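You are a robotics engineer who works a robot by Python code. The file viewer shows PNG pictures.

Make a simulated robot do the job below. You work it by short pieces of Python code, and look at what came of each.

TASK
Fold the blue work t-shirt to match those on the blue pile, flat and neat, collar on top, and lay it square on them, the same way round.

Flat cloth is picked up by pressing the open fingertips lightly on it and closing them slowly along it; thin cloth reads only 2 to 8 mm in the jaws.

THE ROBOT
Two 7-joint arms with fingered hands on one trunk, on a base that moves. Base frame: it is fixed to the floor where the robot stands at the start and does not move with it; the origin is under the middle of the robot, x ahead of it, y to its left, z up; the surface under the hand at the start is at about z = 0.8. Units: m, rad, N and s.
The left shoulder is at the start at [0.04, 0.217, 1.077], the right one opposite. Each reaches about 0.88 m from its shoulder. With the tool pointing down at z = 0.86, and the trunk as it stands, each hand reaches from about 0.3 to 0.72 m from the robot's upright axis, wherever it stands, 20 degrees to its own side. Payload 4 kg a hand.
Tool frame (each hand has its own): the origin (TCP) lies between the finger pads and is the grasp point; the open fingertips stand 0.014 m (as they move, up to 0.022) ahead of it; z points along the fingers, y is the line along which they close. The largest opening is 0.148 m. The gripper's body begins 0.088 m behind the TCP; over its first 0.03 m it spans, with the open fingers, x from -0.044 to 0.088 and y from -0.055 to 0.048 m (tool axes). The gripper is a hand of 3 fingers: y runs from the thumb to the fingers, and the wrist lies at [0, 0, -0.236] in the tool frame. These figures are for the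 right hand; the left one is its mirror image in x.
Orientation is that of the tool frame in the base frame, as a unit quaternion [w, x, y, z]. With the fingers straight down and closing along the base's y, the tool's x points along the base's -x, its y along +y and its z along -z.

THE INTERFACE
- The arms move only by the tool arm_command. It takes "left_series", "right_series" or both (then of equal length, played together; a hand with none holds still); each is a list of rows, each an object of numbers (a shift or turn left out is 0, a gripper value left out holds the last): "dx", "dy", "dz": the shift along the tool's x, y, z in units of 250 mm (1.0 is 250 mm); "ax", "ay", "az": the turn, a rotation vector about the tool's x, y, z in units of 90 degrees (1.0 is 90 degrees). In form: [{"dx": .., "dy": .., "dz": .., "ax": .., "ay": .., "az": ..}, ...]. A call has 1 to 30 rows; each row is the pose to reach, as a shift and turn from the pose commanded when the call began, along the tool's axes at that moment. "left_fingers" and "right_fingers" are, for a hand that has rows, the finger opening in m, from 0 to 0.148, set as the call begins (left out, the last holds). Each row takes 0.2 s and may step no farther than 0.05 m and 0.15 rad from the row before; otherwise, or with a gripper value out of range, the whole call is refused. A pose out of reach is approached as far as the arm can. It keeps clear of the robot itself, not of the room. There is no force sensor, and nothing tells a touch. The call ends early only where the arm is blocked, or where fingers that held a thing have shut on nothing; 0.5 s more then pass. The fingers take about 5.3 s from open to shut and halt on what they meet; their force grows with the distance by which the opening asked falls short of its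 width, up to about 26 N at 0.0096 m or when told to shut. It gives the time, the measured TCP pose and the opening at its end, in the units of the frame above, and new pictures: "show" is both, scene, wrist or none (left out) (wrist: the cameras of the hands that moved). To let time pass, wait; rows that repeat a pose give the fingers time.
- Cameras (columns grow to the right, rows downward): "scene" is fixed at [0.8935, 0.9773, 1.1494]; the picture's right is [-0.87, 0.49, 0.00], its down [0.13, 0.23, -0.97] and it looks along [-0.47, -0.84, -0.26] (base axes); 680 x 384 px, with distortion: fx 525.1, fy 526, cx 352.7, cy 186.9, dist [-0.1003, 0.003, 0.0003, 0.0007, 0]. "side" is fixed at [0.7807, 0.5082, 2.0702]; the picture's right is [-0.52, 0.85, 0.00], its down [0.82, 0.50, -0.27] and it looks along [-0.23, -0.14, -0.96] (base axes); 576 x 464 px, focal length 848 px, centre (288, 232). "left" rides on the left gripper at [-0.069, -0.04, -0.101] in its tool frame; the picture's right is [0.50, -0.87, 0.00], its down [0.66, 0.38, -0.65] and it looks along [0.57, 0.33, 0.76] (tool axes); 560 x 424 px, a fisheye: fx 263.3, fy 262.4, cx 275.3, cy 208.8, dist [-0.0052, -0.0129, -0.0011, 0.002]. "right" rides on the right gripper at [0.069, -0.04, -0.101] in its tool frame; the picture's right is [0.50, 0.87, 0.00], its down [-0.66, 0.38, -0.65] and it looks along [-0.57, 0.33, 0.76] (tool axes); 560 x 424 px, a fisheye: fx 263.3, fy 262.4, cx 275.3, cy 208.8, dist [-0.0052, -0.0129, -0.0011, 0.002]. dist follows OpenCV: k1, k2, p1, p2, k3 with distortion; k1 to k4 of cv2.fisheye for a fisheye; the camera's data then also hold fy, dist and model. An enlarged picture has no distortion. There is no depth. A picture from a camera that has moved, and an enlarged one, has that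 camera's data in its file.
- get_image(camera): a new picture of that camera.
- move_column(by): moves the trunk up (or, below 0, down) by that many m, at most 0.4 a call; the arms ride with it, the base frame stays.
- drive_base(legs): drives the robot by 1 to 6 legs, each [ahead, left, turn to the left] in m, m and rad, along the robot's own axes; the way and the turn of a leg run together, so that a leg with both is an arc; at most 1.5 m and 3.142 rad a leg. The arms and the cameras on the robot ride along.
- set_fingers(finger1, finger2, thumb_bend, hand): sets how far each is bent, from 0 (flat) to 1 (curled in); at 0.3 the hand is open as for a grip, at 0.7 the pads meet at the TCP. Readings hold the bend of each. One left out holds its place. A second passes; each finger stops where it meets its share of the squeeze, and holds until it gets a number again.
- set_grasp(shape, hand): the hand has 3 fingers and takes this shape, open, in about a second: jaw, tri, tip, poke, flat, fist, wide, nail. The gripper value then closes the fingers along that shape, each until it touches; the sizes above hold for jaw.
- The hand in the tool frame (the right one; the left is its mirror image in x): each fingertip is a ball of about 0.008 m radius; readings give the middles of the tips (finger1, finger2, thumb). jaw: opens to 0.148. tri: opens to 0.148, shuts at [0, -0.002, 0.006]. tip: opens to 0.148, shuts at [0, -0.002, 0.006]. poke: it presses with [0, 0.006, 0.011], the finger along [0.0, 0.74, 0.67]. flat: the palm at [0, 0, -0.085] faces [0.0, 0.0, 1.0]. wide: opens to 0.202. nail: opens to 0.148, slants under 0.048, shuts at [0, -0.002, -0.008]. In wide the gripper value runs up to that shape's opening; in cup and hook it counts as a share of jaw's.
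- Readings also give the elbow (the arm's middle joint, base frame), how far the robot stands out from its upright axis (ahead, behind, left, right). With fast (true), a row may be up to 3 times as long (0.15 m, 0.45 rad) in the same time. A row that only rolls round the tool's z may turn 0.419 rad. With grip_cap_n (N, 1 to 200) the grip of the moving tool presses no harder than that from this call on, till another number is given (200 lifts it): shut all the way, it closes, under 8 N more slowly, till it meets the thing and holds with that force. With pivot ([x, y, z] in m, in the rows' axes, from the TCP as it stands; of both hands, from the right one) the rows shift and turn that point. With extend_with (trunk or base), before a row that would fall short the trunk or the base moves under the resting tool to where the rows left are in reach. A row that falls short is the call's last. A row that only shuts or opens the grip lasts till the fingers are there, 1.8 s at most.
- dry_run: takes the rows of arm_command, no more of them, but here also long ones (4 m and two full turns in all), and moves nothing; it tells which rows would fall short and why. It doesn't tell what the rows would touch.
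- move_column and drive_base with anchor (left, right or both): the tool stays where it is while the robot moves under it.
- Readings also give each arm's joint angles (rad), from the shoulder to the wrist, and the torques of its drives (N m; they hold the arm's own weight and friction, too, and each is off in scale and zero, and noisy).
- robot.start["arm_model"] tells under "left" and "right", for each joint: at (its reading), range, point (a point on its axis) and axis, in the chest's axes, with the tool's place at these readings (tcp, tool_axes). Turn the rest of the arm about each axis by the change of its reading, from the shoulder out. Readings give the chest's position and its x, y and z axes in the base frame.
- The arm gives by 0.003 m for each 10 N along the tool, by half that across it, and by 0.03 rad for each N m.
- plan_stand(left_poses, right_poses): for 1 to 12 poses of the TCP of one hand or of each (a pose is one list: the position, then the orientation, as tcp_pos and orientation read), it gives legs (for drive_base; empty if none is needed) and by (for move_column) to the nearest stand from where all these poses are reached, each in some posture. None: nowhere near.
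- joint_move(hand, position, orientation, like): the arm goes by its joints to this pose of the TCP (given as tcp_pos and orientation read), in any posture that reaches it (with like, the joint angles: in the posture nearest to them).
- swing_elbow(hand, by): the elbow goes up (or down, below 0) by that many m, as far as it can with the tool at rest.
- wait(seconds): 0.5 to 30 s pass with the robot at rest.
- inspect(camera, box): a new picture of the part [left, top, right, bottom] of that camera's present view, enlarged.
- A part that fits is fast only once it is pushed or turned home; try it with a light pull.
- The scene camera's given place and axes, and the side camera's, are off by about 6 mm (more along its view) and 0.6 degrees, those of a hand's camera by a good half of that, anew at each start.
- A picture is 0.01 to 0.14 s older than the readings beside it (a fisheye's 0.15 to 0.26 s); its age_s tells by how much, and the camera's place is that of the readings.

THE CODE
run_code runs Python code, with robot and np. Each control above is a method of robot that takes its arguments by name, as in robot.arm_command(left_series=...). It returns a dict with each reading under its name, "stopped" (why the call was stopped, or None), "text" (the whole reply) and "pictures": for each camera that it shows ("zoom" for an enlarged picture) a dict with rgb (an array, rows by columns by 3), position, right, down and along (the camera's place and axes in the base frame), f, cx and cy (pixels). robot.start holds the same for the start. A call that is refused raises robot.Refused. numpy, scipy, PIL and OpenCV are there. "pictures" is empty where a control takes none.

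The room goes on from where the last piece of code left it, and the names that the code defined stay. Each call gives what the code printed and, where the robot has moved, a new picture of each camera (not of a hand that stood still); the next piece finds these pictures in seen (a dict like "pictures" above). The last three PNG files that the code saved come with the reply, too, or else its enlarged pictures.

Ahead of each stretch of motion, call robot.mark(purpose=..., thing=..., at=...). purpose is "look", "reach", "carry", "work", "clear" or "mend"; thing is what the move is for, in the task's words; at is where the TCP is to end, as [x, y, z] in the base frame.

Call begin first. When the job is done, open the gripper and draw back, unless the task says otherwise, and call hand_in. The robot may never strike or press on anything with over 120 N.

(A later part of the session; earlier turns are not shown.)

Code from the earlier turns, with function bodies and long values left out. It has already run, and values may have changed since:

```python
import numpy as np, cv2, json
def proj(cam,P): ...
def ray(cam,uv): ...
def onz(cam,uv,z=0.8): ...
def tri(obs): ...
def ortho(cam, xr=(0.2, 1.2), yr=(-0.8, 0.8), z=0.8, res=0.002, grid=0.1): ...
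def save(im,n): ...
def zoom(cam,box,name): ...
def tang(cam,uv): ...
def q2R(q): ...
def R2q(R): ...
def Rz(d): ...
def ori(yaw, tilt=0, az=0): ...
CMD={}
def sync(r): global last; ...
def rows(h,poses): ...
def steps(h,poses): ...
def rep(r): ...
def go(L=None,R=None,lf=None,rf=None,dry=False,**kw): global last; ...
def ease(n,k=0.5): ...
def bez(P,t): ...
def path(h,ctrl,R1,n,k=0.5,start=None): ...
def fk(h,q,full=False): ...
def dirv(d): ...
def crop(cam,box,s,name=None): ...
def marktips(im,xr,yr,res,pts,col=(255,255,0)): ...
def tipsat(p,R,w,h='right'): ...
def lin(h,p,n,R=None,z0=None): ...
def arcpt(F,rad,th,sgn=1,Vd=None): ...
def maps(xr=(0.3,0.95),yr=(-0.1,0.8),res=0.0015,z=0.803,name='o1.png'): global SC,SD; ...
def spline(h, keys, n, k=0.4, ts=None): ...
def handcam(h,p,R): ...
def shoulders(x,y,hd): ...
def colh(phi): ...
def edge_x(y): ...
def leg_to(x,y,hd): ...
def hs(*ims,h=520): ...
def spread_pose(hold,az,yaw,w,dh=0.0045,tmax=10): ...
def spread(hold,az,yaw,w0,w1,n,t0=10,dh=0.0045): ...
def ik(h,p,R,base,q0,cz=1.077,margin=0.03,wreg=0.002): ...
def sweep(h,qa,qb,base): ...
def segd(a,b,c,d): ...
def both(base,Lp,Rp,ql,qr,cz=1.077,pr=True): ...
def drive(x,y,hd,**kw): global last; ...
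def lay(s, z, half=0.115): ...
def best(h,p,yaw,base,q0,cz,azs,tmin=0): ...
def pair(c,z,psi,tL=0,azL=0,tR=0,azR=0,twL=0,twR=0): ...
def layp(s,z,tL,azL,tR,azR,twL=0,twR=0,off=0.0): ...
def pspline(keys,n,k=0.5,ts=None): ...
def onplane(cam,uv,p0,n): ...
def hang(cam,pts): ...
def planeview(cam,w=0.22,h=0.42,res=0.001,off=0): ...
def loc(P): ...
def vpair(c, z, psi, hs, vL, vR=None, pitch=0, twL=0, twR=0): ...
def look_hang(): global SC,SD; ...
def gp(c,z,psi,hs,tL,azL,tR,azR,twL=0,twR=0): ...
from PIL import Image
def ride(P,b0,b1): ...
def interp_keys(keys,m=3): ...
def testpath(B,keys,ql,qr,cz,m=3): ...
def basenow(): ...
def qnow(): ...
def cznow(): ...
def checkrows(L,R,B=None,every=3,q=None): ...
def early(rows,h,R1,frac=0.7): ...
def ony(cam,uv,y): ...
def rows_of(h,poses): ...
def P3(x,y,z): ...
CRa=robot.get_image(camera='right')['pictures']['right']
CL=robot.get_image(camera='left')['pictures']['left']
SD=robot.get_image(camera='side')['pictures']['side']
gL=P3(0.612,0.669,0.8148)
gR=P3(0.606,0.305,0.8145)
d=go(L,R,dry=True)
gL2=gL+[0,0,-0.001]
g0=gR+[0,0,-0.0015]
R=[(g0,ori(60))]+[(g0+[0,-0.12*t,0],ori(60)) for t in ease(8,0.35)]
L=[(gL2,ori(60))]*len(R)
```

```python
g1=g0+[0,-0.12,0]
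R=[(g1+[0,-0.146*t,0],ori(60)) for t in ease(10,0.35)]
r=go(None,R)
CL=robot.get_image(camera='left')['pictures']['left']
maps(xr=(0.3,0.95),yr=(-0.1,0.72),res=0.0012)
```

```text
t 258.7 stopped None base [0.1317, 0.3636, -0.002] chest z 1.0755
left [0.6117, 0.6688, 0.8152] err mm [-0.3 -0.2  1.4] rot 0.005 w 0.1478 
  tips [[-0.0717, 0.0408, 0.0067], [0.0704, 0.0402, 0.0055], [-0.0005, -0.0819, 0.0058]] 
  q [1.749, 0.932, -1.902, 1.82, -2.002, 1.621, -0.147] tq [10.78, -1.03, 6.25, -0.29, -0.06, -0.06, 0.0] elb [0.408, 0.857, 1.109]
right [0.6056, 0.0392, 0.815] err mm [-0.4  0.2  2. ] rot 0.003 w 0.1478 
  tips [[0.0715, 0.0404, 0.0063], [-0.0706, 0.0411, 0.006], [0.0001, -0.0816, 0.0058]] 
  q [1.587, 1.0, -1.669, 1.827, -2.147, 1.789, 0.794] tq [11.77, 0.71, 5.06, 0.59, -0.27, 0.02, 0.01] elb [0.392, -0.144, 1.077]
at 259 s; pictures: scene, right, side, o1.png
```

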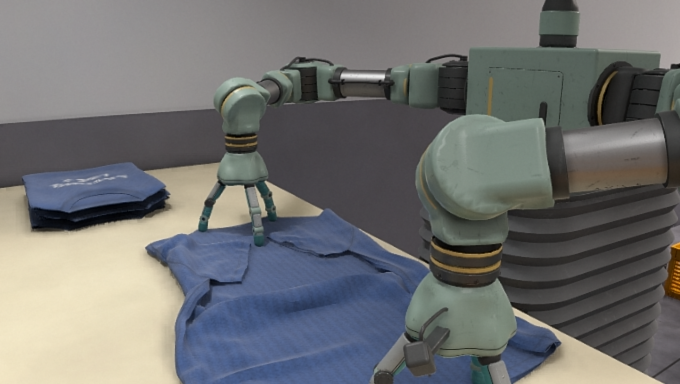

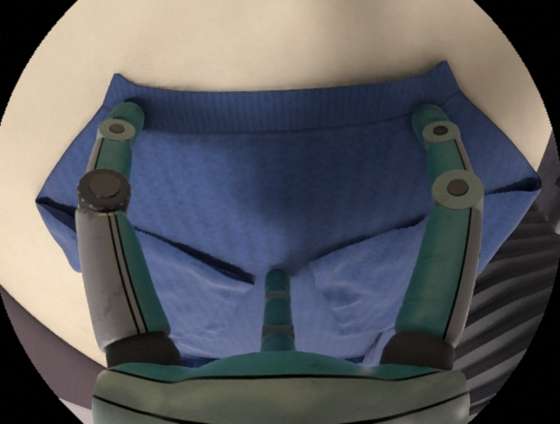

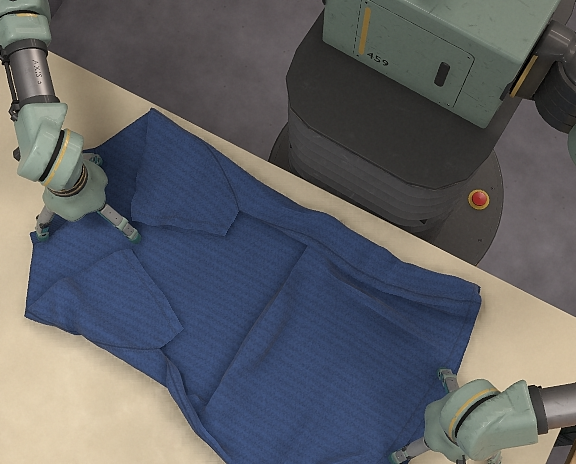

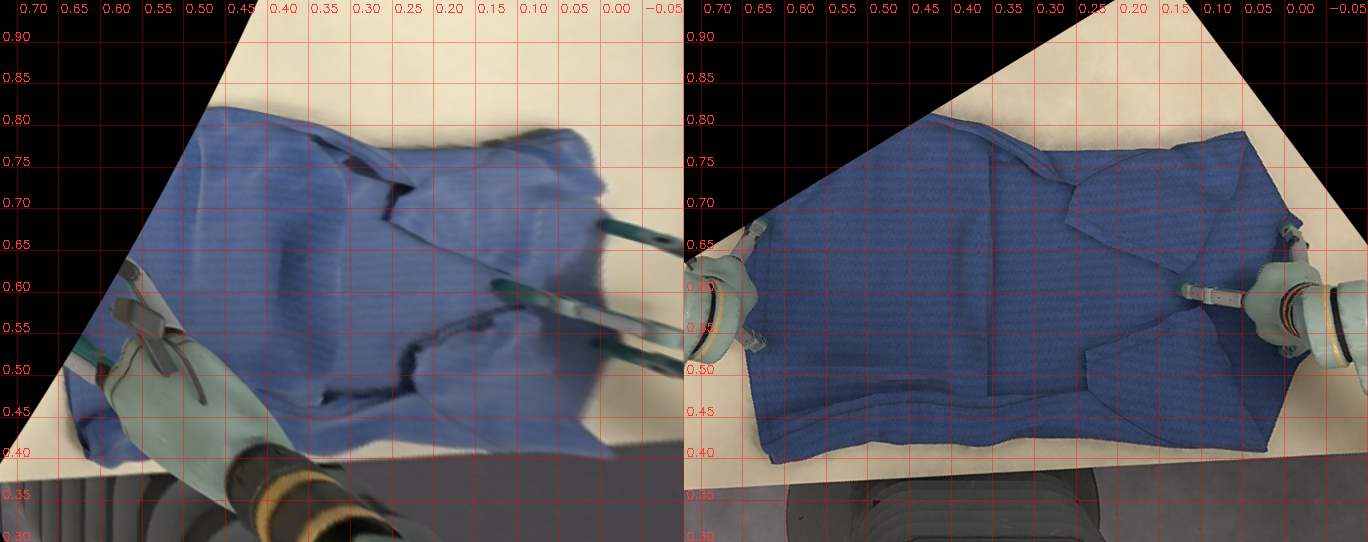

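```python
g2=g1+[0,-0.146,0]
R=[(g2+[0,-0.024*t,0],ori(60)) for t in ease(4,0.35)]
r=go(None,R)
CL=robot.get_image(camera='left')['pictures']['left']
maps(xr=(0.3,0.95),yr=(-0.1,0.72),res=0.0012)
```

```text
t 260.4 stopped None base [0.1317, 0.3636, -0.002] chest z 1.0755
left [0.6119, 0.6688, 0.8151] err mm [-0.1 -0.2  1.3] rot 0.005 w 0.1474 
  tips [[-0.0717, 0.0408, 0.0067], [0.0704, 0.0402, 0.0055], [-0.0005, -0.0819, 0.0058]] 
  q [1.749, 0.932, -1.904, 1.819, -2.0, 1.623, -0.148] tq [10.22, -0.94, 6.22, -0.36, -0.04, 0.04, -0.02] elb [0.409, 0.856, 1.109]
right [0.6058, 0.0152, 0.8149] err mm [-0.2  0.2  1.9] rot 0.003 w 0.1474 
  tips [[0.0715, 0.0404, 0.0063], [-0.0722, 0.0405, 0.0065], [0.0001, -0.0816, 0.0058]] 
  q [1.592, 1.042, -1.676, 1.798, -2.14, 1.785, 0.726] tq [11.49, 0.36, 4.75, 0.24, -0.17, 0.18, 0.01] elb [0.38, -0.153, 1.077]
at 261 s; pictures: scene, right, side, o1.png
```

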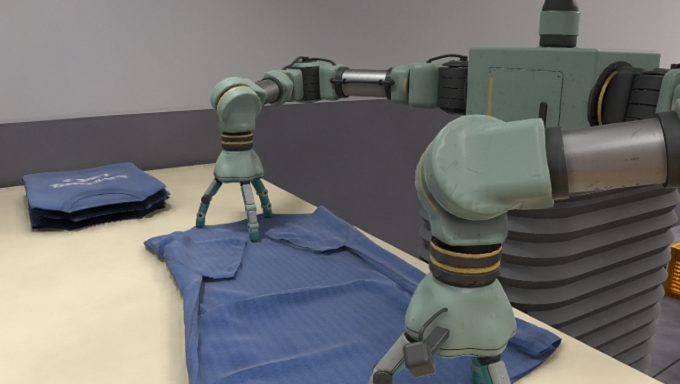

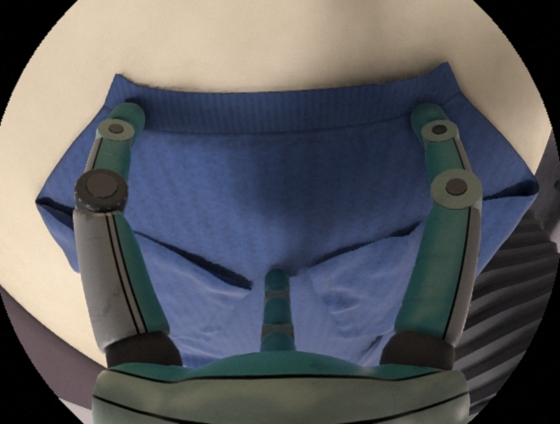

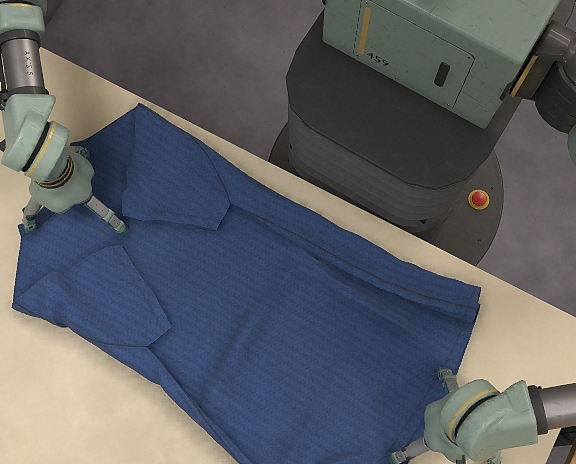

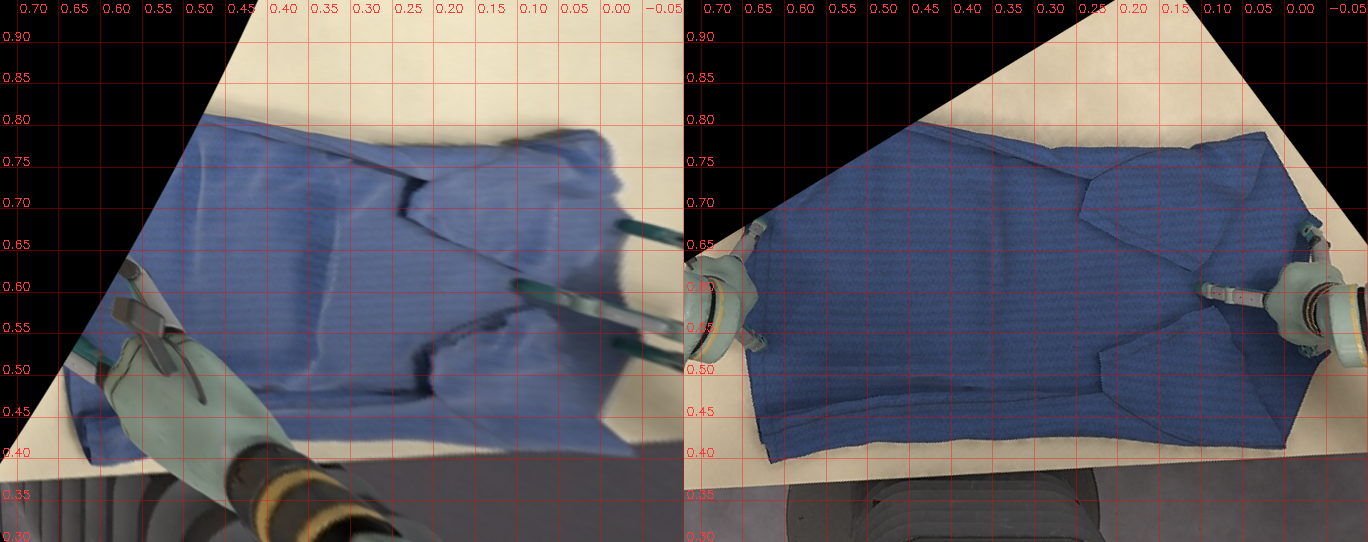

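```python
robot.mark(purpose='reach',thing='far hem corner of the blue work t-shirt',at=[0.80,0.63,0.816])
pL,RL=CMD['left']
L=path('left',[pL+[0,0,0.07],pL+[0.08,-0.02,0.11],P3(0.79,0.635,0.905)],ori(60),17,0.4)
d=go(L,None,dry=True)
if 'every row is in reach' in d['text']:
    r=go(L,None,0.044)
    CL=robot.get_image(camera='left')['pictures']['left']
    save(ortho(CL,(0.65,0.9),(0.45,0.72),0.808,0.0004,0.02),'o1.png')
    z=zoom('left',[190,40,390,220],'z1.png')
```

```text
[('left', (np.float64(0.0168), 0.0))]
every row is in reach
left fingertips at the last pose, as now bent (base frame): [[0.79, 0.716, 0.899], [0.719, 0.594, 0.899], [0.861, 0.593, 0.899]]
t 264.8 stopped None base [0.1317, 0.3636, -0.002] chest z 1.0755
left [0.791, 0.6338, 0.9056] err mm [ 1.  -1.2  0.6] rot 0.006 w 0.0449 
  tips [[-0.026, 0.015, 0.0071], [0.0262, 0.0147, 0.0058], [-0.0001, -0.0298, 0.0062]] 
  q [1.792, 0.386, -1.93, 0.74, -1.827, 1.864, -0.81] tq [15.68, -0.87, 4.99, -2.54, 0.12, -0.15, 0.12] elb [0.513, 0.6919, 1.143]
right [0.6063, 0.0145, 0.8149] err mm [ 0.3 -0.5  1.9] rot 0.005 w 0.1474 
  tips [[0.0715, 0.0404, 0.0063], [-0.071, 0.0407, 0.0068], [0.0, -0.0814, 0.0067]] 
  q [1.592, 1.044, -1.676, 1.801, -2.142, 1.784, 0.728] tq [10.58, 0.15, 5.35, 0.38, -0.03, 0.01, 0.01] elb [0.379, -0.153, 1.078]
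z1.png {'position': array([0.86 , 0.673, 1.006]), 'right': array([ 0.494, -0.869, -0.001]), 'down': array([-0.657, -0.374,  0.654]), 'along': array([-0.569, -0.323, -0.756]), 'f': np.float64(585.2), 'cx': np.float64(233.1), 'cy': np.float64(507.7), 'age_s': np.float64(0.176), 'rgb': (560, 560, 3)}
at 265 s; pictures: scene, left, side, o1.png, z1.png
```

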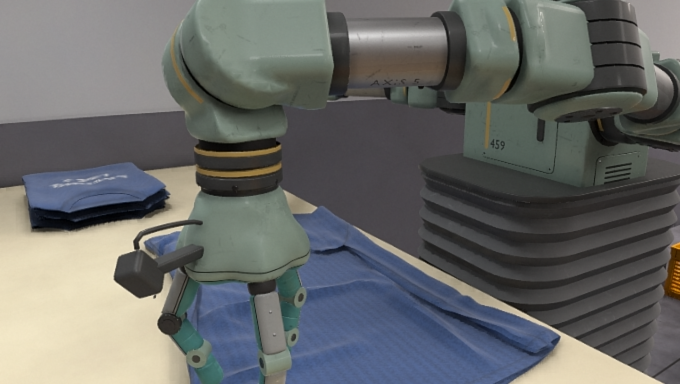

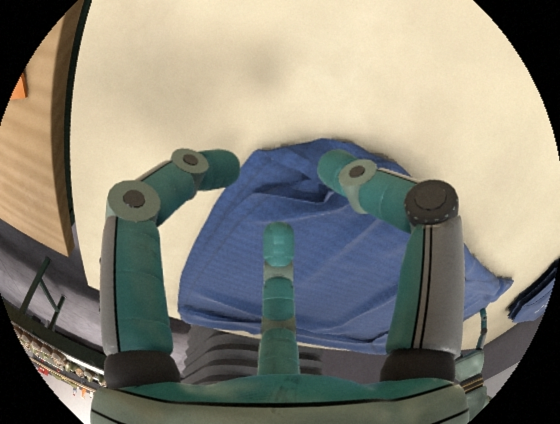

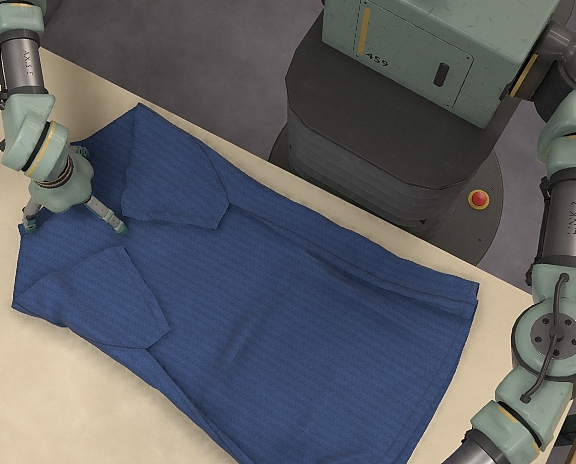

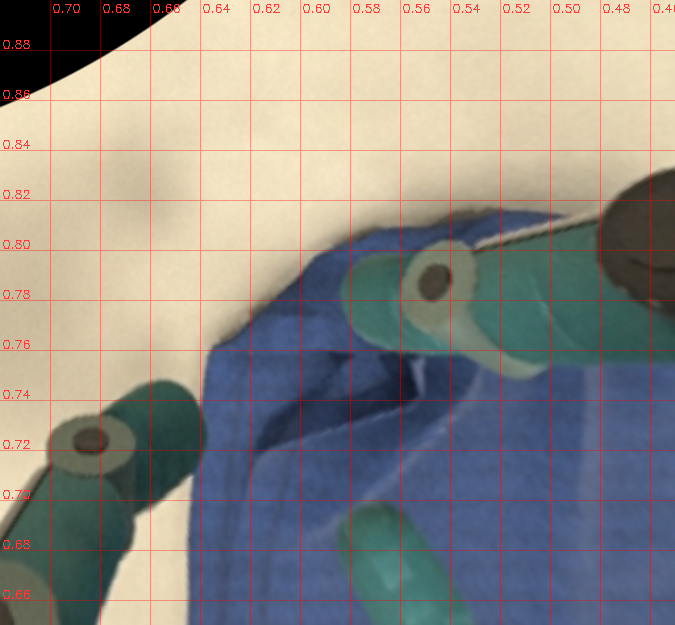

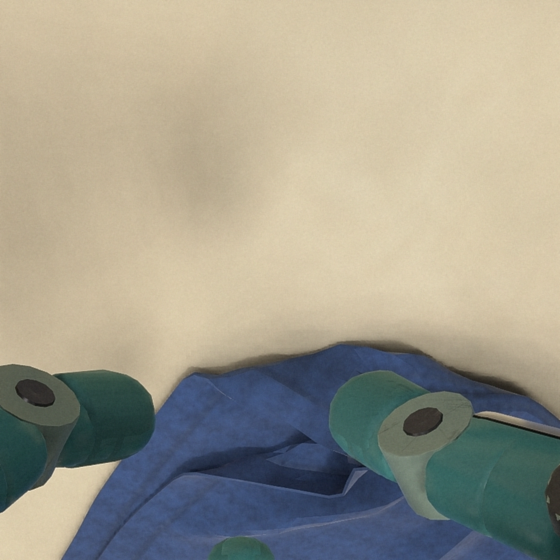

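```python
z=zoom('left',[232,130,352,230],'z1.png')
im=z['rgb'].astype(float); im=255*np.clip(im/140,0,1)**0.75
Image.fromarray(im.astype(np.uint8)).resize((1120,1120),Image.LANCZOS).save('z1.png'); ZL=z
```

```text
z1.png {'position': array([0.86 , 0.673, 1.006]), 'right': array([ 0.494, -0.869, -0.001]), 'down': array([-0.657, -0.374,  0.654]), 'along': array([-0.569, -0.323, -0.756]), 'f': np.float64(1163.1), 'cx': np.float64(199.3), 'cy': np.float64(417.2), 'age_s': np.float64(0.176), 'rgb': (560, 560, 3)}
at 265 s; pictures: z1.png
```

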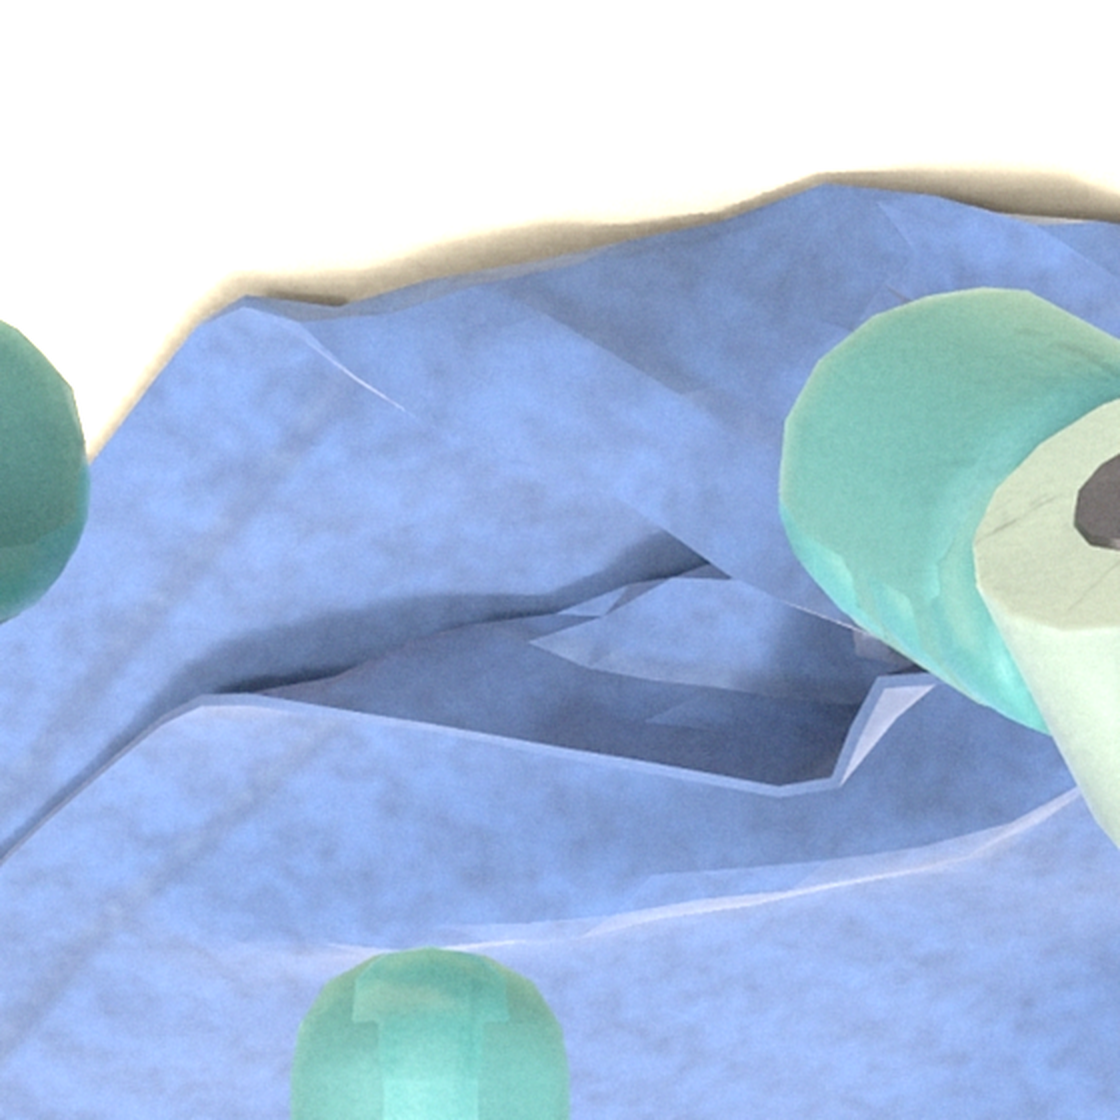

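```python
CL1=CL
L=path('left',[P3(0.768,0.575,0.90),P3(0.762,0.566,0.862)],ori(60),6,0.4)
r=go(L,None)
CL=robot.get_image(camera='left')['pictures']['left']
z=zoom('left',[205,75,345,215],'z1.png'); ZL2=z
im=z['rgb'].astype(float); im=255*np.clip(im/160,0,1)**0.75
Image.fromarray(im.astype(np.uint8)).resize((1120,1120),Image.LANCZOS).save('z1.png')
save(ortho(CL,(0.69,0.85),(0.49,0.66),0.812,0.00025,0.02),'o1.png')
```

```text
t 267.5 stopped None base [0.1317, 0.3636, -0.002] chest z 1.0755
left [0.7618, 0.5657, 0.8621] err mm [-0.2 -0.3  0.1] rot 0.006 w 0.0449 
  tips [[-0.026, 0.015, 0.0071], [0.0262, 0.0147, 0.0058], [-0.0001, -0.0298, 0.0062]] 
  q [1.744, 0.408, -1.871, 1.054, -1.861, 1.742, -0.457] tq [15.64, 0.15, 5.83, -2.49, 0.07, 0.04, -0.05] elb [0.513, 0.699, 1.127]
right [0.6064, 0.0142, 0.8151] err mm [ 0.4 -0.8  2.1] rot 0.003 w 0.1474 
  tips [[0.0715, 0.0404, 0.0063], [-0.071, 0.0407, 0.0068], [0.0, -0.0814, 0.0067]] 
  q [1.593, 1.042, -1.676, 1.799, -2.142, 1.787, 0.724] tq [10.64, 0.12, 5.06, 0.44, -0.07, 0.07, 0.03] elb [0.379, -0.153, 1.078]
z1.png {'position': array([0.831, 0.605, 0.963]), 'right': array([ 0.494, -0.869, -0.001]), 'down': array([-0.657, -0.374,  0.654]), 'along': array([-0.569, -0.322, -0.757]), 'f': np.float64(931.2), 'cx': np.float64(281.0), 'cy': np.float64(537.2), 'age_s': np.float64(0.204), 'rgb': (560, 560, 3)}
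at 268 s; pictures: scene, left, side, z1.png, o1.png
```

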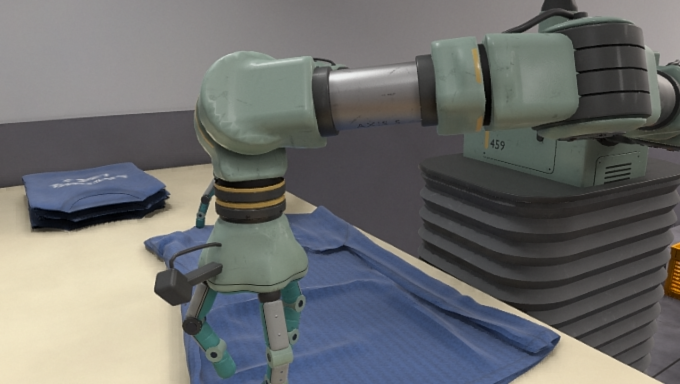

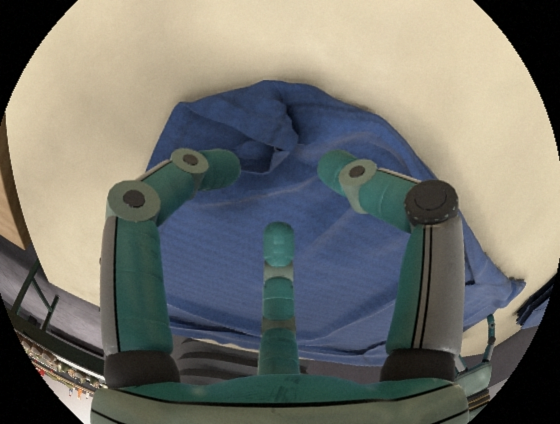

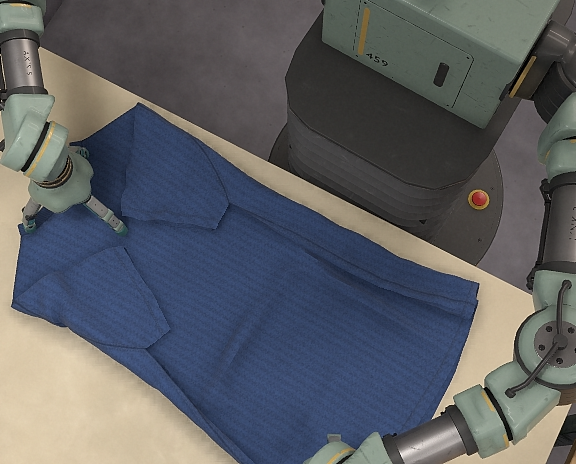

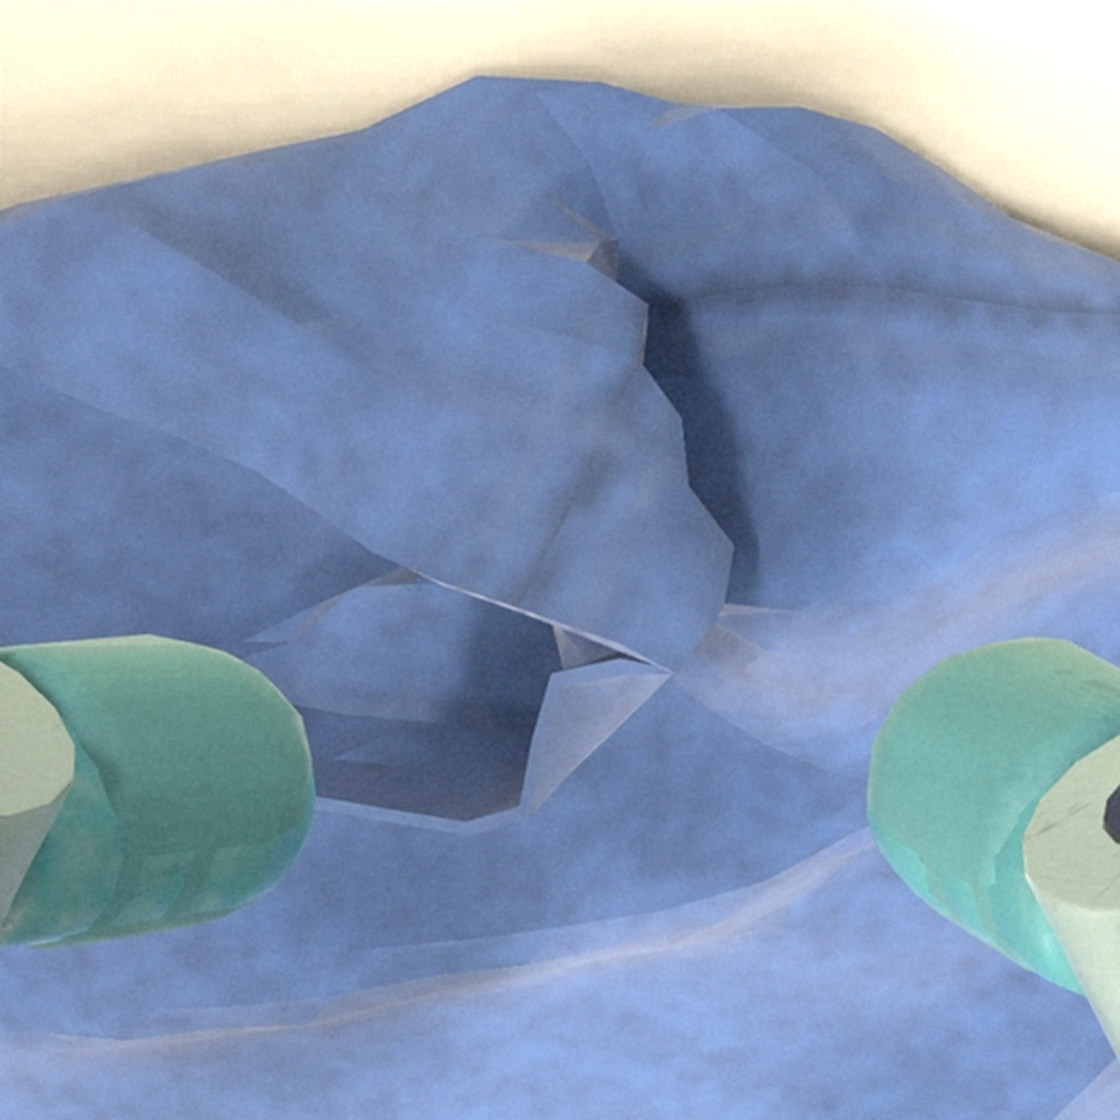

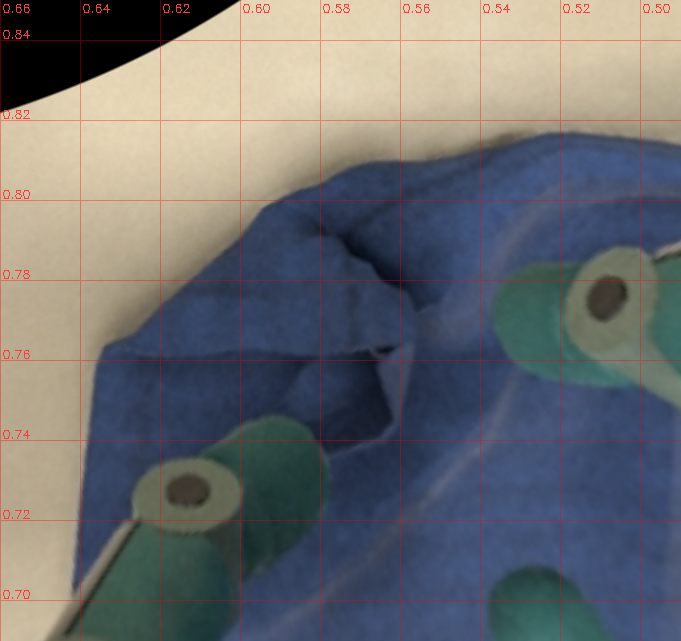

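```python
for a,b in [((522,808),(838,780)),((552,673),(876,678)),((466,826),(780,792)),((556,628),(856,630)),((410,570),(712,566)),((248,641),(530,642))]:
    p,e=tri([(ZL2,(a[0]/2,a[1]/2)),(ZL,(b[0]/2,b[1]/2))]); print(p.round(4),e)
```

```text
[0.7582 0.5676 0.836 ] [array([-0.2,  0.2]), array([ 0.2, -0.2])]
[0.7692 0.5711 0.8347] [array([-0.6,  0.8]), array([ 0.6, -0.7])]
[0.7528 0.57   0.8334] [array([-0.5,  0.7]), array([ 0.4, -0.6])]
[0.7676 0.5701 0.8242] [array([-1.6,  2.1]), array([ 1.4, -1.7])]
[0.7609 0.5809 0.8127] [array([-1.4,  2. ]), array([ 1.3, -1.6])]
[0.7435 0.5901 0.8085] [array([-6.4, 10. ]), array([ 5.9, -8.7])]
at 268 s; pictures: none, as the robot has not moved
```

```python
gL=P3(0.769,0.570,0.8235)
L=path('left',[gL+[0,0,0.02],gL],ori(60),5,0.45)
r=go(L,None)
r=go([(gL,ori(60))]*7,None,0.0)
z=zoom('left',[200,110,360,270],'z1.png')
```

```text
t 269.0 stopped None base [0.1317, 0.3636, -0.002] chest z 1.0755
left [0.7689, 0.5693, 0.8234] err mm [-0.1 -0.7 -0.1] rot 0.006 w 0.0449 
  tips [[-0.026, 0.015, 0.0071], [0.0262, 0.0147, 0.0058], [-0.0001, -0.0298, 0.0062]] 
  q [1.67, 0.394, -1.869, 1.0, -1.866, 1.681, -0.463] tq [15.54, -0.3, 6.25, -2.3, -0.01, -0.15, 0.1] elb [0.517, 0.694, 1.102]
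right [0.6064, 0.0141, 0.8148] err mm [ 0.4 -0.9  1.8] rot 0.005 w 0.1466 
  tips [[0.0715, 0.0404, 0.0063], [-0.071, 0.0407, 0.0068], [0.0, -0.0814, 0.0067]] 
  q [1.592, 1.044, -1.676, 1.801, -2.143, 1.785, 0.728] tq [11.42, -0.3, 4.96, 0.5, -0.1, 0.21, 0.09] elb [0.379, -0.153, 1.078]
t 272.8 stopped None base [0.1317, 0.3636, -0.002] chest z 1.0755
left [0.769, 0.5692, 0.8235] err mm [ 0.  -0.8  0. ] rot 0.008 w 0.0 
  tips [[-0.0076, 0.0055, 0.0081], [0.0065, 0.0042, 0.0076], [0.001, -0.0089, 0.0074]] 
  q [1.67, 0.394, -1.869, 1.0, -1.866, 1.679, -0.463] tq [15.57, -0.09, 5.86, -1.79, 0.16, -0.02, -0.01] elb [0.517, 0.694, 1.102]
right [0.6064, 0.0141, 0.8147] err mm [ 0.4 -0.9  1.7] rot 0.005 w 0.1466 
  tips [[0.0715, 0.0404, 0.0063], [-0.071, 0.0407, 0.0068], [0.0, -0.0814, 0.0067]] 
  q [1.592, 1.044, -1.676, 1.801, -2.143, 1.785, 0.728] tq [11.46, -0.16, 5.01, 0.42, -0.02, 0.13, 0.06] elb [0.379, -0.153, 1.078]
z1.png {'position': array([0.838, 0.608, 0.924]), 'right': array([ 0.494, -0.87 , -0.001]), 'down': array([-0.658, -0.374,  0.654]), 'along': array([-0.569, -0.322, -0.757]), 'f': np.float64(846.5), 'cx': np.float64(262.3), 'cy': np.float64(349.6), 'age_s': np.float64(0.179), 'rgb': (560, 560, 3)}
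at 273 s; pictures: scene, left, side, z1.png
```

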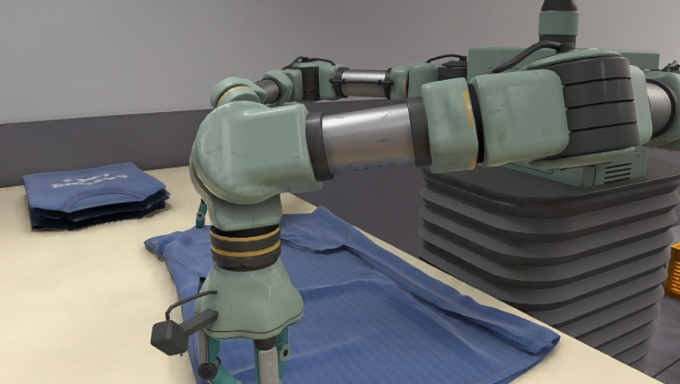

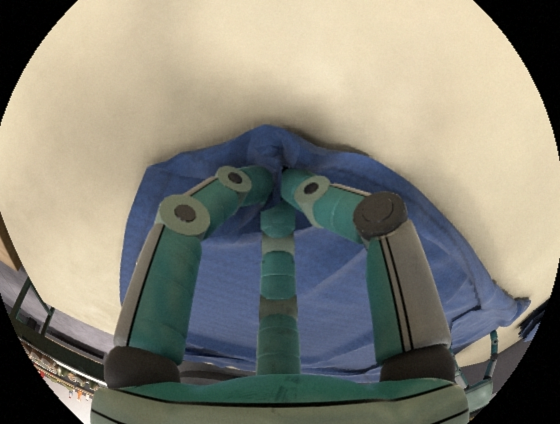

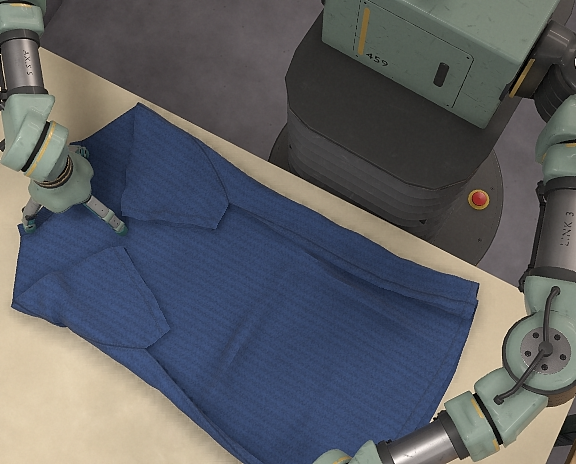

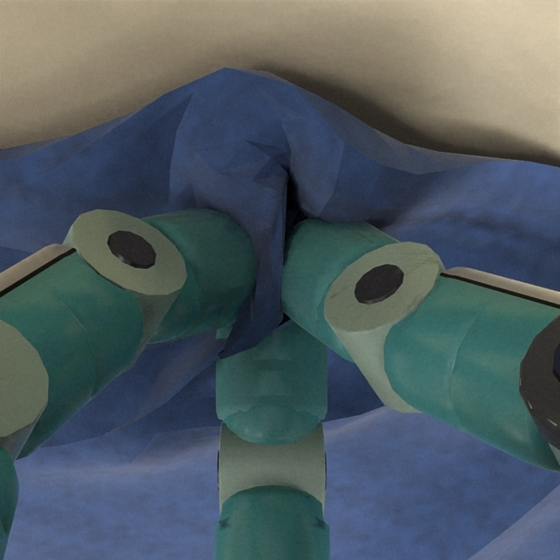

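```python
robot.mark(purpose='work',thing='far side of the blue work t-shirt',at=[0.625,0.622,0.832])
L=path('left',[gL+[0,0.008,0.04],P3(0.762,0.605,0.885),P3(0.735,0.618,0.893)],ori(35,12,-50),8,0.45)
r=go(L,None)
z=zoom('left',[150,40,420,300],'z1.png')
```

```text
t 275.1 stopped None base [0.1317, 0.3636, -0.002] chest z 1.0755
left [0.735, 0.6175, 0.8932] err mm [ 0.  -0.5  0.2] rot 0.003 w 0.0 
  tips [[-0.0076, 0.0055, 0.0081], [0.0065, 0.0042, 0.0076], [0.001, -0.0089, 0.0074]] 
  q [1.787, 0.717, -1.789, 1.384, -1.82, 1.576, -0.789] tq [14.57, -0.39, 7.55, -1.41, 0.04, -0.03, -0.02] elb [0.459, 0.798, 1.133]
right [0.6064, 0.0143, 0.8148] err mm [ 0.4 -0.7  1.8] rot 0.005 w 0.147 
  tips [[0.0715, 0.0404, 0.0063], [-0.071, 0.0407, 0.0068], [0.0, -0.0814, 0.0067]] 
  q [1.592, 1.042, -1.676, 1.799, -2.142, 1.785, 0.726] tq [11.48, 0.11, 5.09, 0.78, -0.12, 0.04, 0.09] elb [0.379, -0.153, 1.078]
z1.png {'position': array([0.8  , 0.641, 1.001]), 'right': array([ 0.073, -0.983,  0.17 ]), 'down': array([-0.835,  0.033,  0.55 ]), 'along': array([-0.546, -0.182, -0.818]), 'f': np.float64(409.3), 'cx': np.float64(254.1), 'cy': np.float64(375.1), 'age_s': np.float64(0.191), 'rgb': (560, 560, 3)}
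at 275 s; pictures: scene, left, side, z1.png
```

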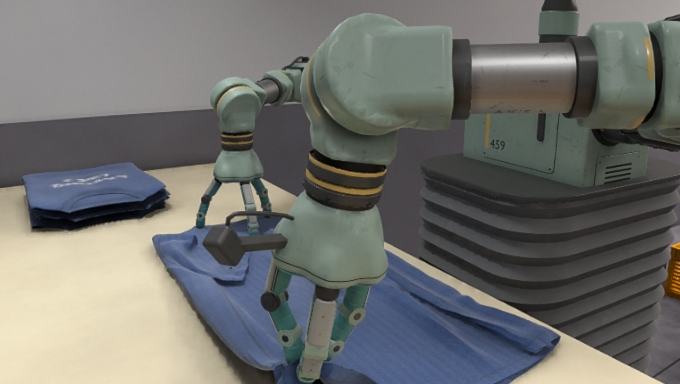

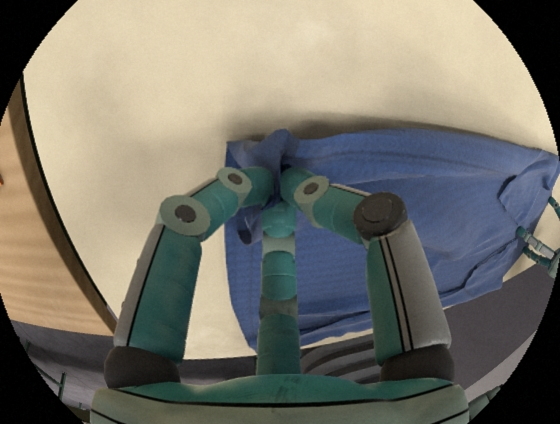

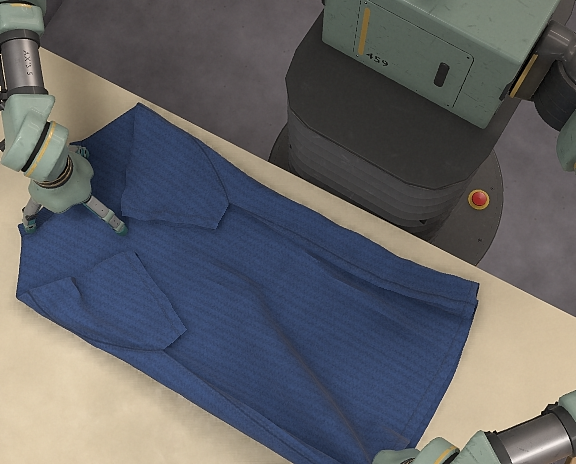

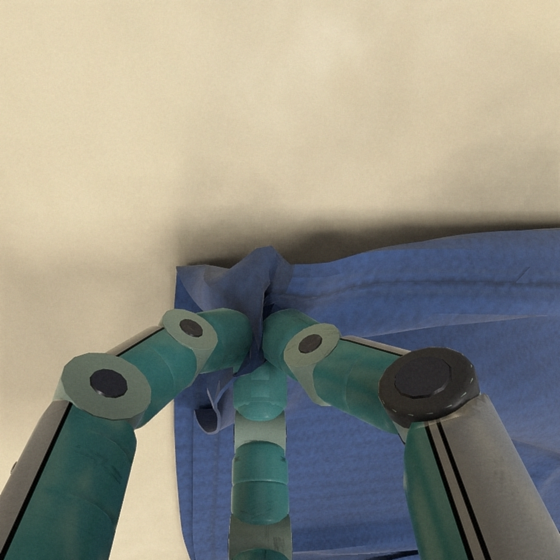

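```python
z=zoom('scene',[200,290,420,384],'z1.png'); z=zoom('left',[200,110,340,270],'z2.png'); z=zoom('side',[240,330,460,464],'z3.png')
```

```text
z1.png {'position': array([0.894, 0.977, 1.149]), 'right': array([-0.872,  0.489,  0.   ]), 'down': array([ 0.127,  0.227, -0.966]), 'along': array([-0.472, -0.842, -0.261]), 'f': np.float64(1588.8), 'cx': np.float64(473.3), 'cy': np.float64(-265.9), 'age_s': np.float64(0.127), 'rgb': (385, 680, 3)}
z2.png {'position': array([0.8  , 0.641, 1.001]), 'right': array([ 0.073, -0.983,  0.17 ]), 'down': array([-0.834,  0.033,  0.55 ]), 'along': array([-0.546, -0.182, -0.818]), 'f': np.float64(857.6), 'cx': np.float64(299.6), 'cy': np.float64(349.9), 'age_s': np.float64(0.205), 'rgb': (560, 560, 3)}
z3.png {'position': array([0.781, 0.508, 2.07 ]), 'right': array([-0.521,  0.854,  0.   ]), 'down': array([ 0.821,  0.501, -0.274]), 'along': array([-0.234, -0.143, -0.962]), 'f': np.float64(2218.9), 'cx': np.float64(125.7), 'cy': np.float64(-143.4), 'age_s': np.float64(0.135), 'rgb': (464, 576, 3)}
at 275 s; pictures: z1.png, z2.png, z3.png
```

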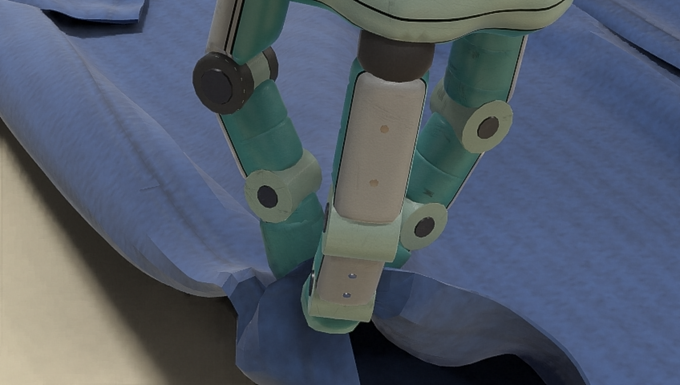

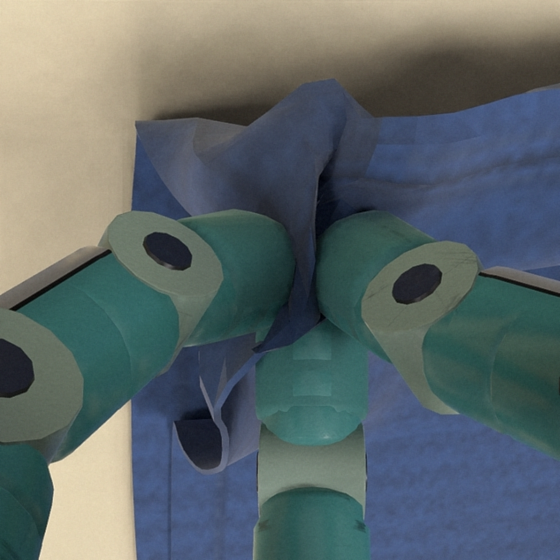

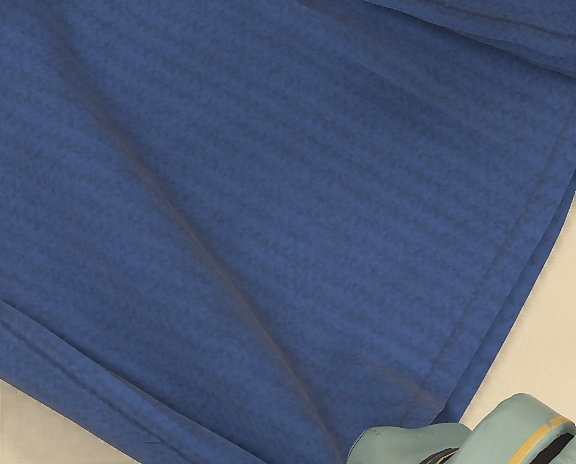

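```python
L=path('left',[P3(0.69,0.595,0.895),P3(0.64,0.585,0.865),P3(0.624,0.583,0.832)],ori(15,8,-20),10,0.45)
r=go(L,None)
z=zoom('left',[150,40,420,300],'z1.png'); z=zoom('side',[280,300,480,464],'z2.png')
SD=robot.get_image(camera='side')['pictures']['side']; CL=robot.get_image(camera='left')['pictures']['left']
save(np.hstack([ortho(SD,(0.35,0.85),(-0.08,0.7),0.808,0.001,0.05),ortho(CL,(0.35,0.85),(0.3,0.7),0.808,0.001,0.05)]),'o1.png')
```

```text
t 277.8 stopped None base [0.1317, 0.3636, -0.002] chest z 1.0755
left [0.6232, 0.5829, 0.832] err mm [-0.8 -0.1  0. ] rot 0.002 w 0.0 
  tips [[-0.007, 0.0056, 0.0071], [0.0065, 0.0042, 0.0076], [0.001, -0.0089, 0.0074]] 
  q [1.765, 0.808, -1.873, 1.941, -2.046, 1.511, -0.616] tq [11.4, -1.16, 6.85, -0.47, -0.04, -0.18, 0.09] elb [0.439, 0.825, 1.12]
right [0.6064, 0.0143, 0.815] err mm [ 0.4 -0.7  2. ] rot 0.007 w 0.1478 
  tips [[0.0715, 0.0404, 0.0063], [-0.071, 0.0407, 0.0068], [0.0, -0.0814, 0.0067]] 
  q [1.593, 1.042, -1.677, 1.798, -2.143, 1.785, 0.726] tq [11.21, 0.12, 4.98, 0.8, -0.03, 0.1, 0.06] elb [0.38, -0.1529, 1.078]
z1.png {'position': array([0.686, 0.568, 0.943]), 'right': array([-0.258, -0.966,  0.016]), 'down': array([-0.808,  0.225,  0.545]), 'along': array([-0.53 ,  0.128, -0.838]), 'f': np.float64(409.3), 'cx': np.float64(254.1), 'cy': np.float64(375.1), 'age_s': np.float64(0.198), 'rgb': (560, 560, 3)}
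z2.png {'position': array([0.781, 0.508, 2.07 ]), 'right': array([-0.521,  0.854,  0.   ]), 'down': array([ 0.821,  0.501, -0.274]), 'along': array([-0.234, -0.143, -0.962]), 'f': np.float64(2397.8), 'cx': np.float64(27.7), 'cy': np.float64(-192.4), 'age_s': np.float64(0.128), 'rgb': (464, 576, 3)}
at 278 s; pictures: scene, left, side, z1.png, z2.png, o1.png
```

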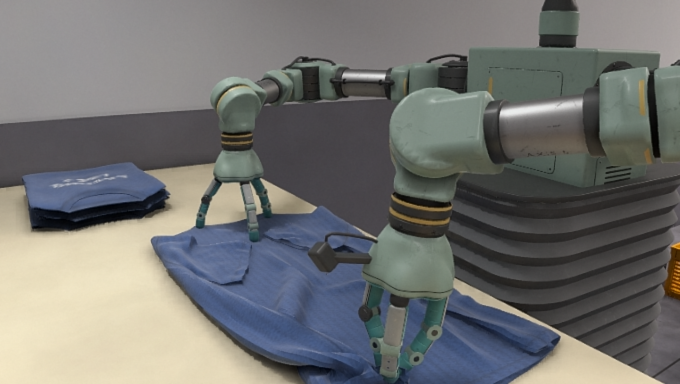

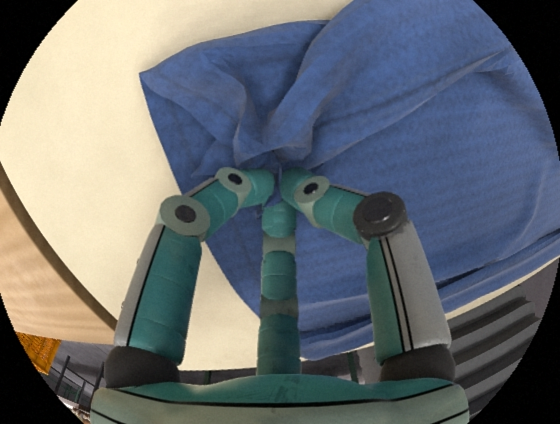

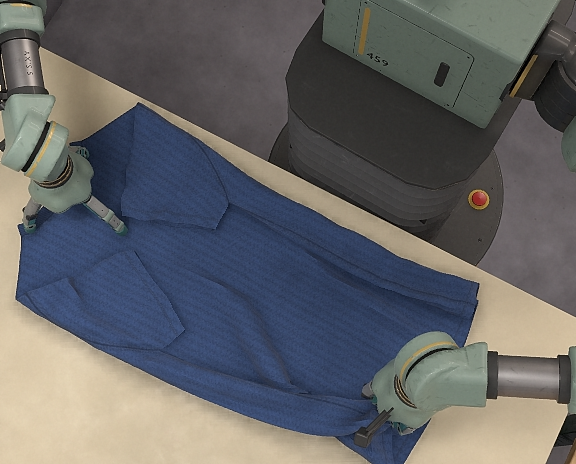

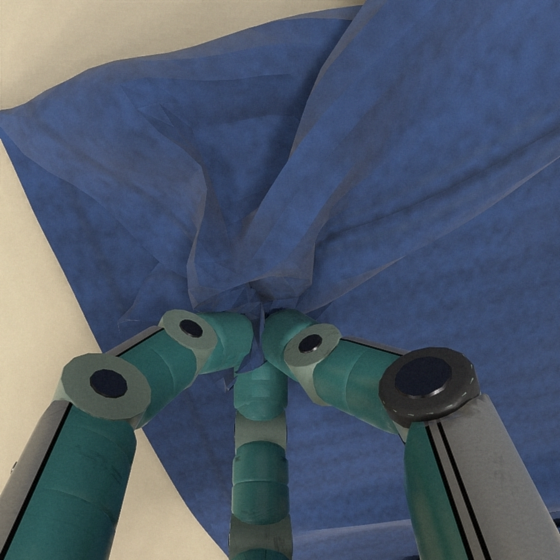

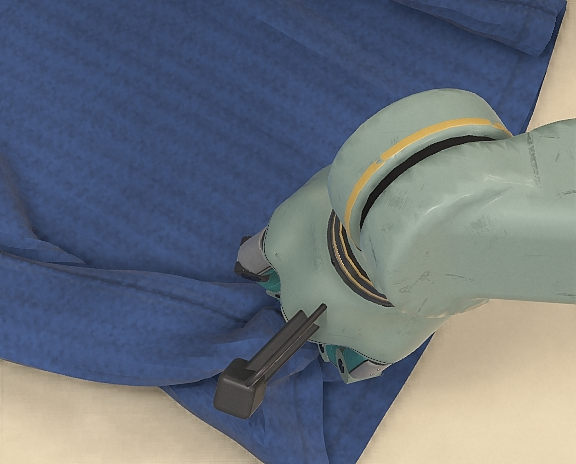

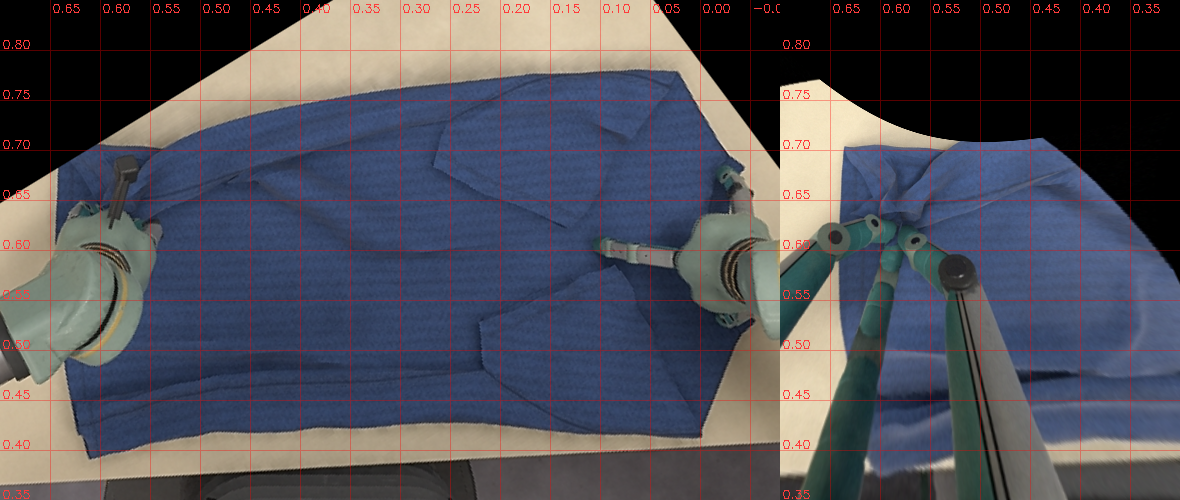

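```python
pL,RL=CMD['left']
r=go([(pL,RL),(pL+[0,0,0.001],ori(13,5,-20)),(pL+[0,0,0.002],ori(12,2,-20)),(pL+[0,0,0.003],ori(12))],None,0.05)
z=zoom('left',[150,40,420,300],'z1.png')
CL=robot.get_image(camera='left')['pictures']['left']; ZL3=z
save(ortho(CL,(0.55,0.74),(0.47,0.67),0.812,0.0003,0.02),'o1.png')
```

```text
t 279.9 stopped None base [0.1317, 0.3636, -0.002] chest z 1.0746
left [0.6233, 0.5831, 0.8353] err mm [-0.7  0.1  0.3] rot 0.003 w 0.0507 
  tips [[-0.0284, 0.0175, 0.0058], [0.0288, 0.0166, 0.0056], [-0.0006, -0.0326, 0.006]] 
  q [1.81, 0.724, -1.93, 1.81, -1.916, 1.595, -0.798] tq [12.7, -1.43, 7.09, -1.26, 0.07, -0.09, -0.02] elb [0.456, 0.801, 1.134]
right [0.6066, 0.0141, 0.815] err mm [ 0.6 -0.9  2. ] rot 0.005 w 0.1474 
  tips [[0.0715, 0.0404, 0.0063], [-0.071, 0.0407, 0.0068], [0.0, -0.0814, 0.0067]] 
  q [1.595, 1.042, -1.676, 1.798, -2.14, 1.787, 0.724] tq [11.23, -0.8, 4.72, 0.32, 0.08, 0.24, 0.03] elb [0.379, -0.153, 1.077]
z1.png {'position': array([0.699, 0.559, 0.936]), 'right': array([-0.31 , -0.951,  0.002]), 'down': array([-0.716,  0.236,  0.657]), 'along': array([-0.625,  0.202, -0.754]), 'f': np.float64(409.3), 'cx': np.float64(254.1), 'cy': np.float64(375.1), 'age_s': np.float64(0.187), 'rgb': (560, 560, 3)}
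at 280 s; pictures: scene, left, side, z1.png, o1.png
```

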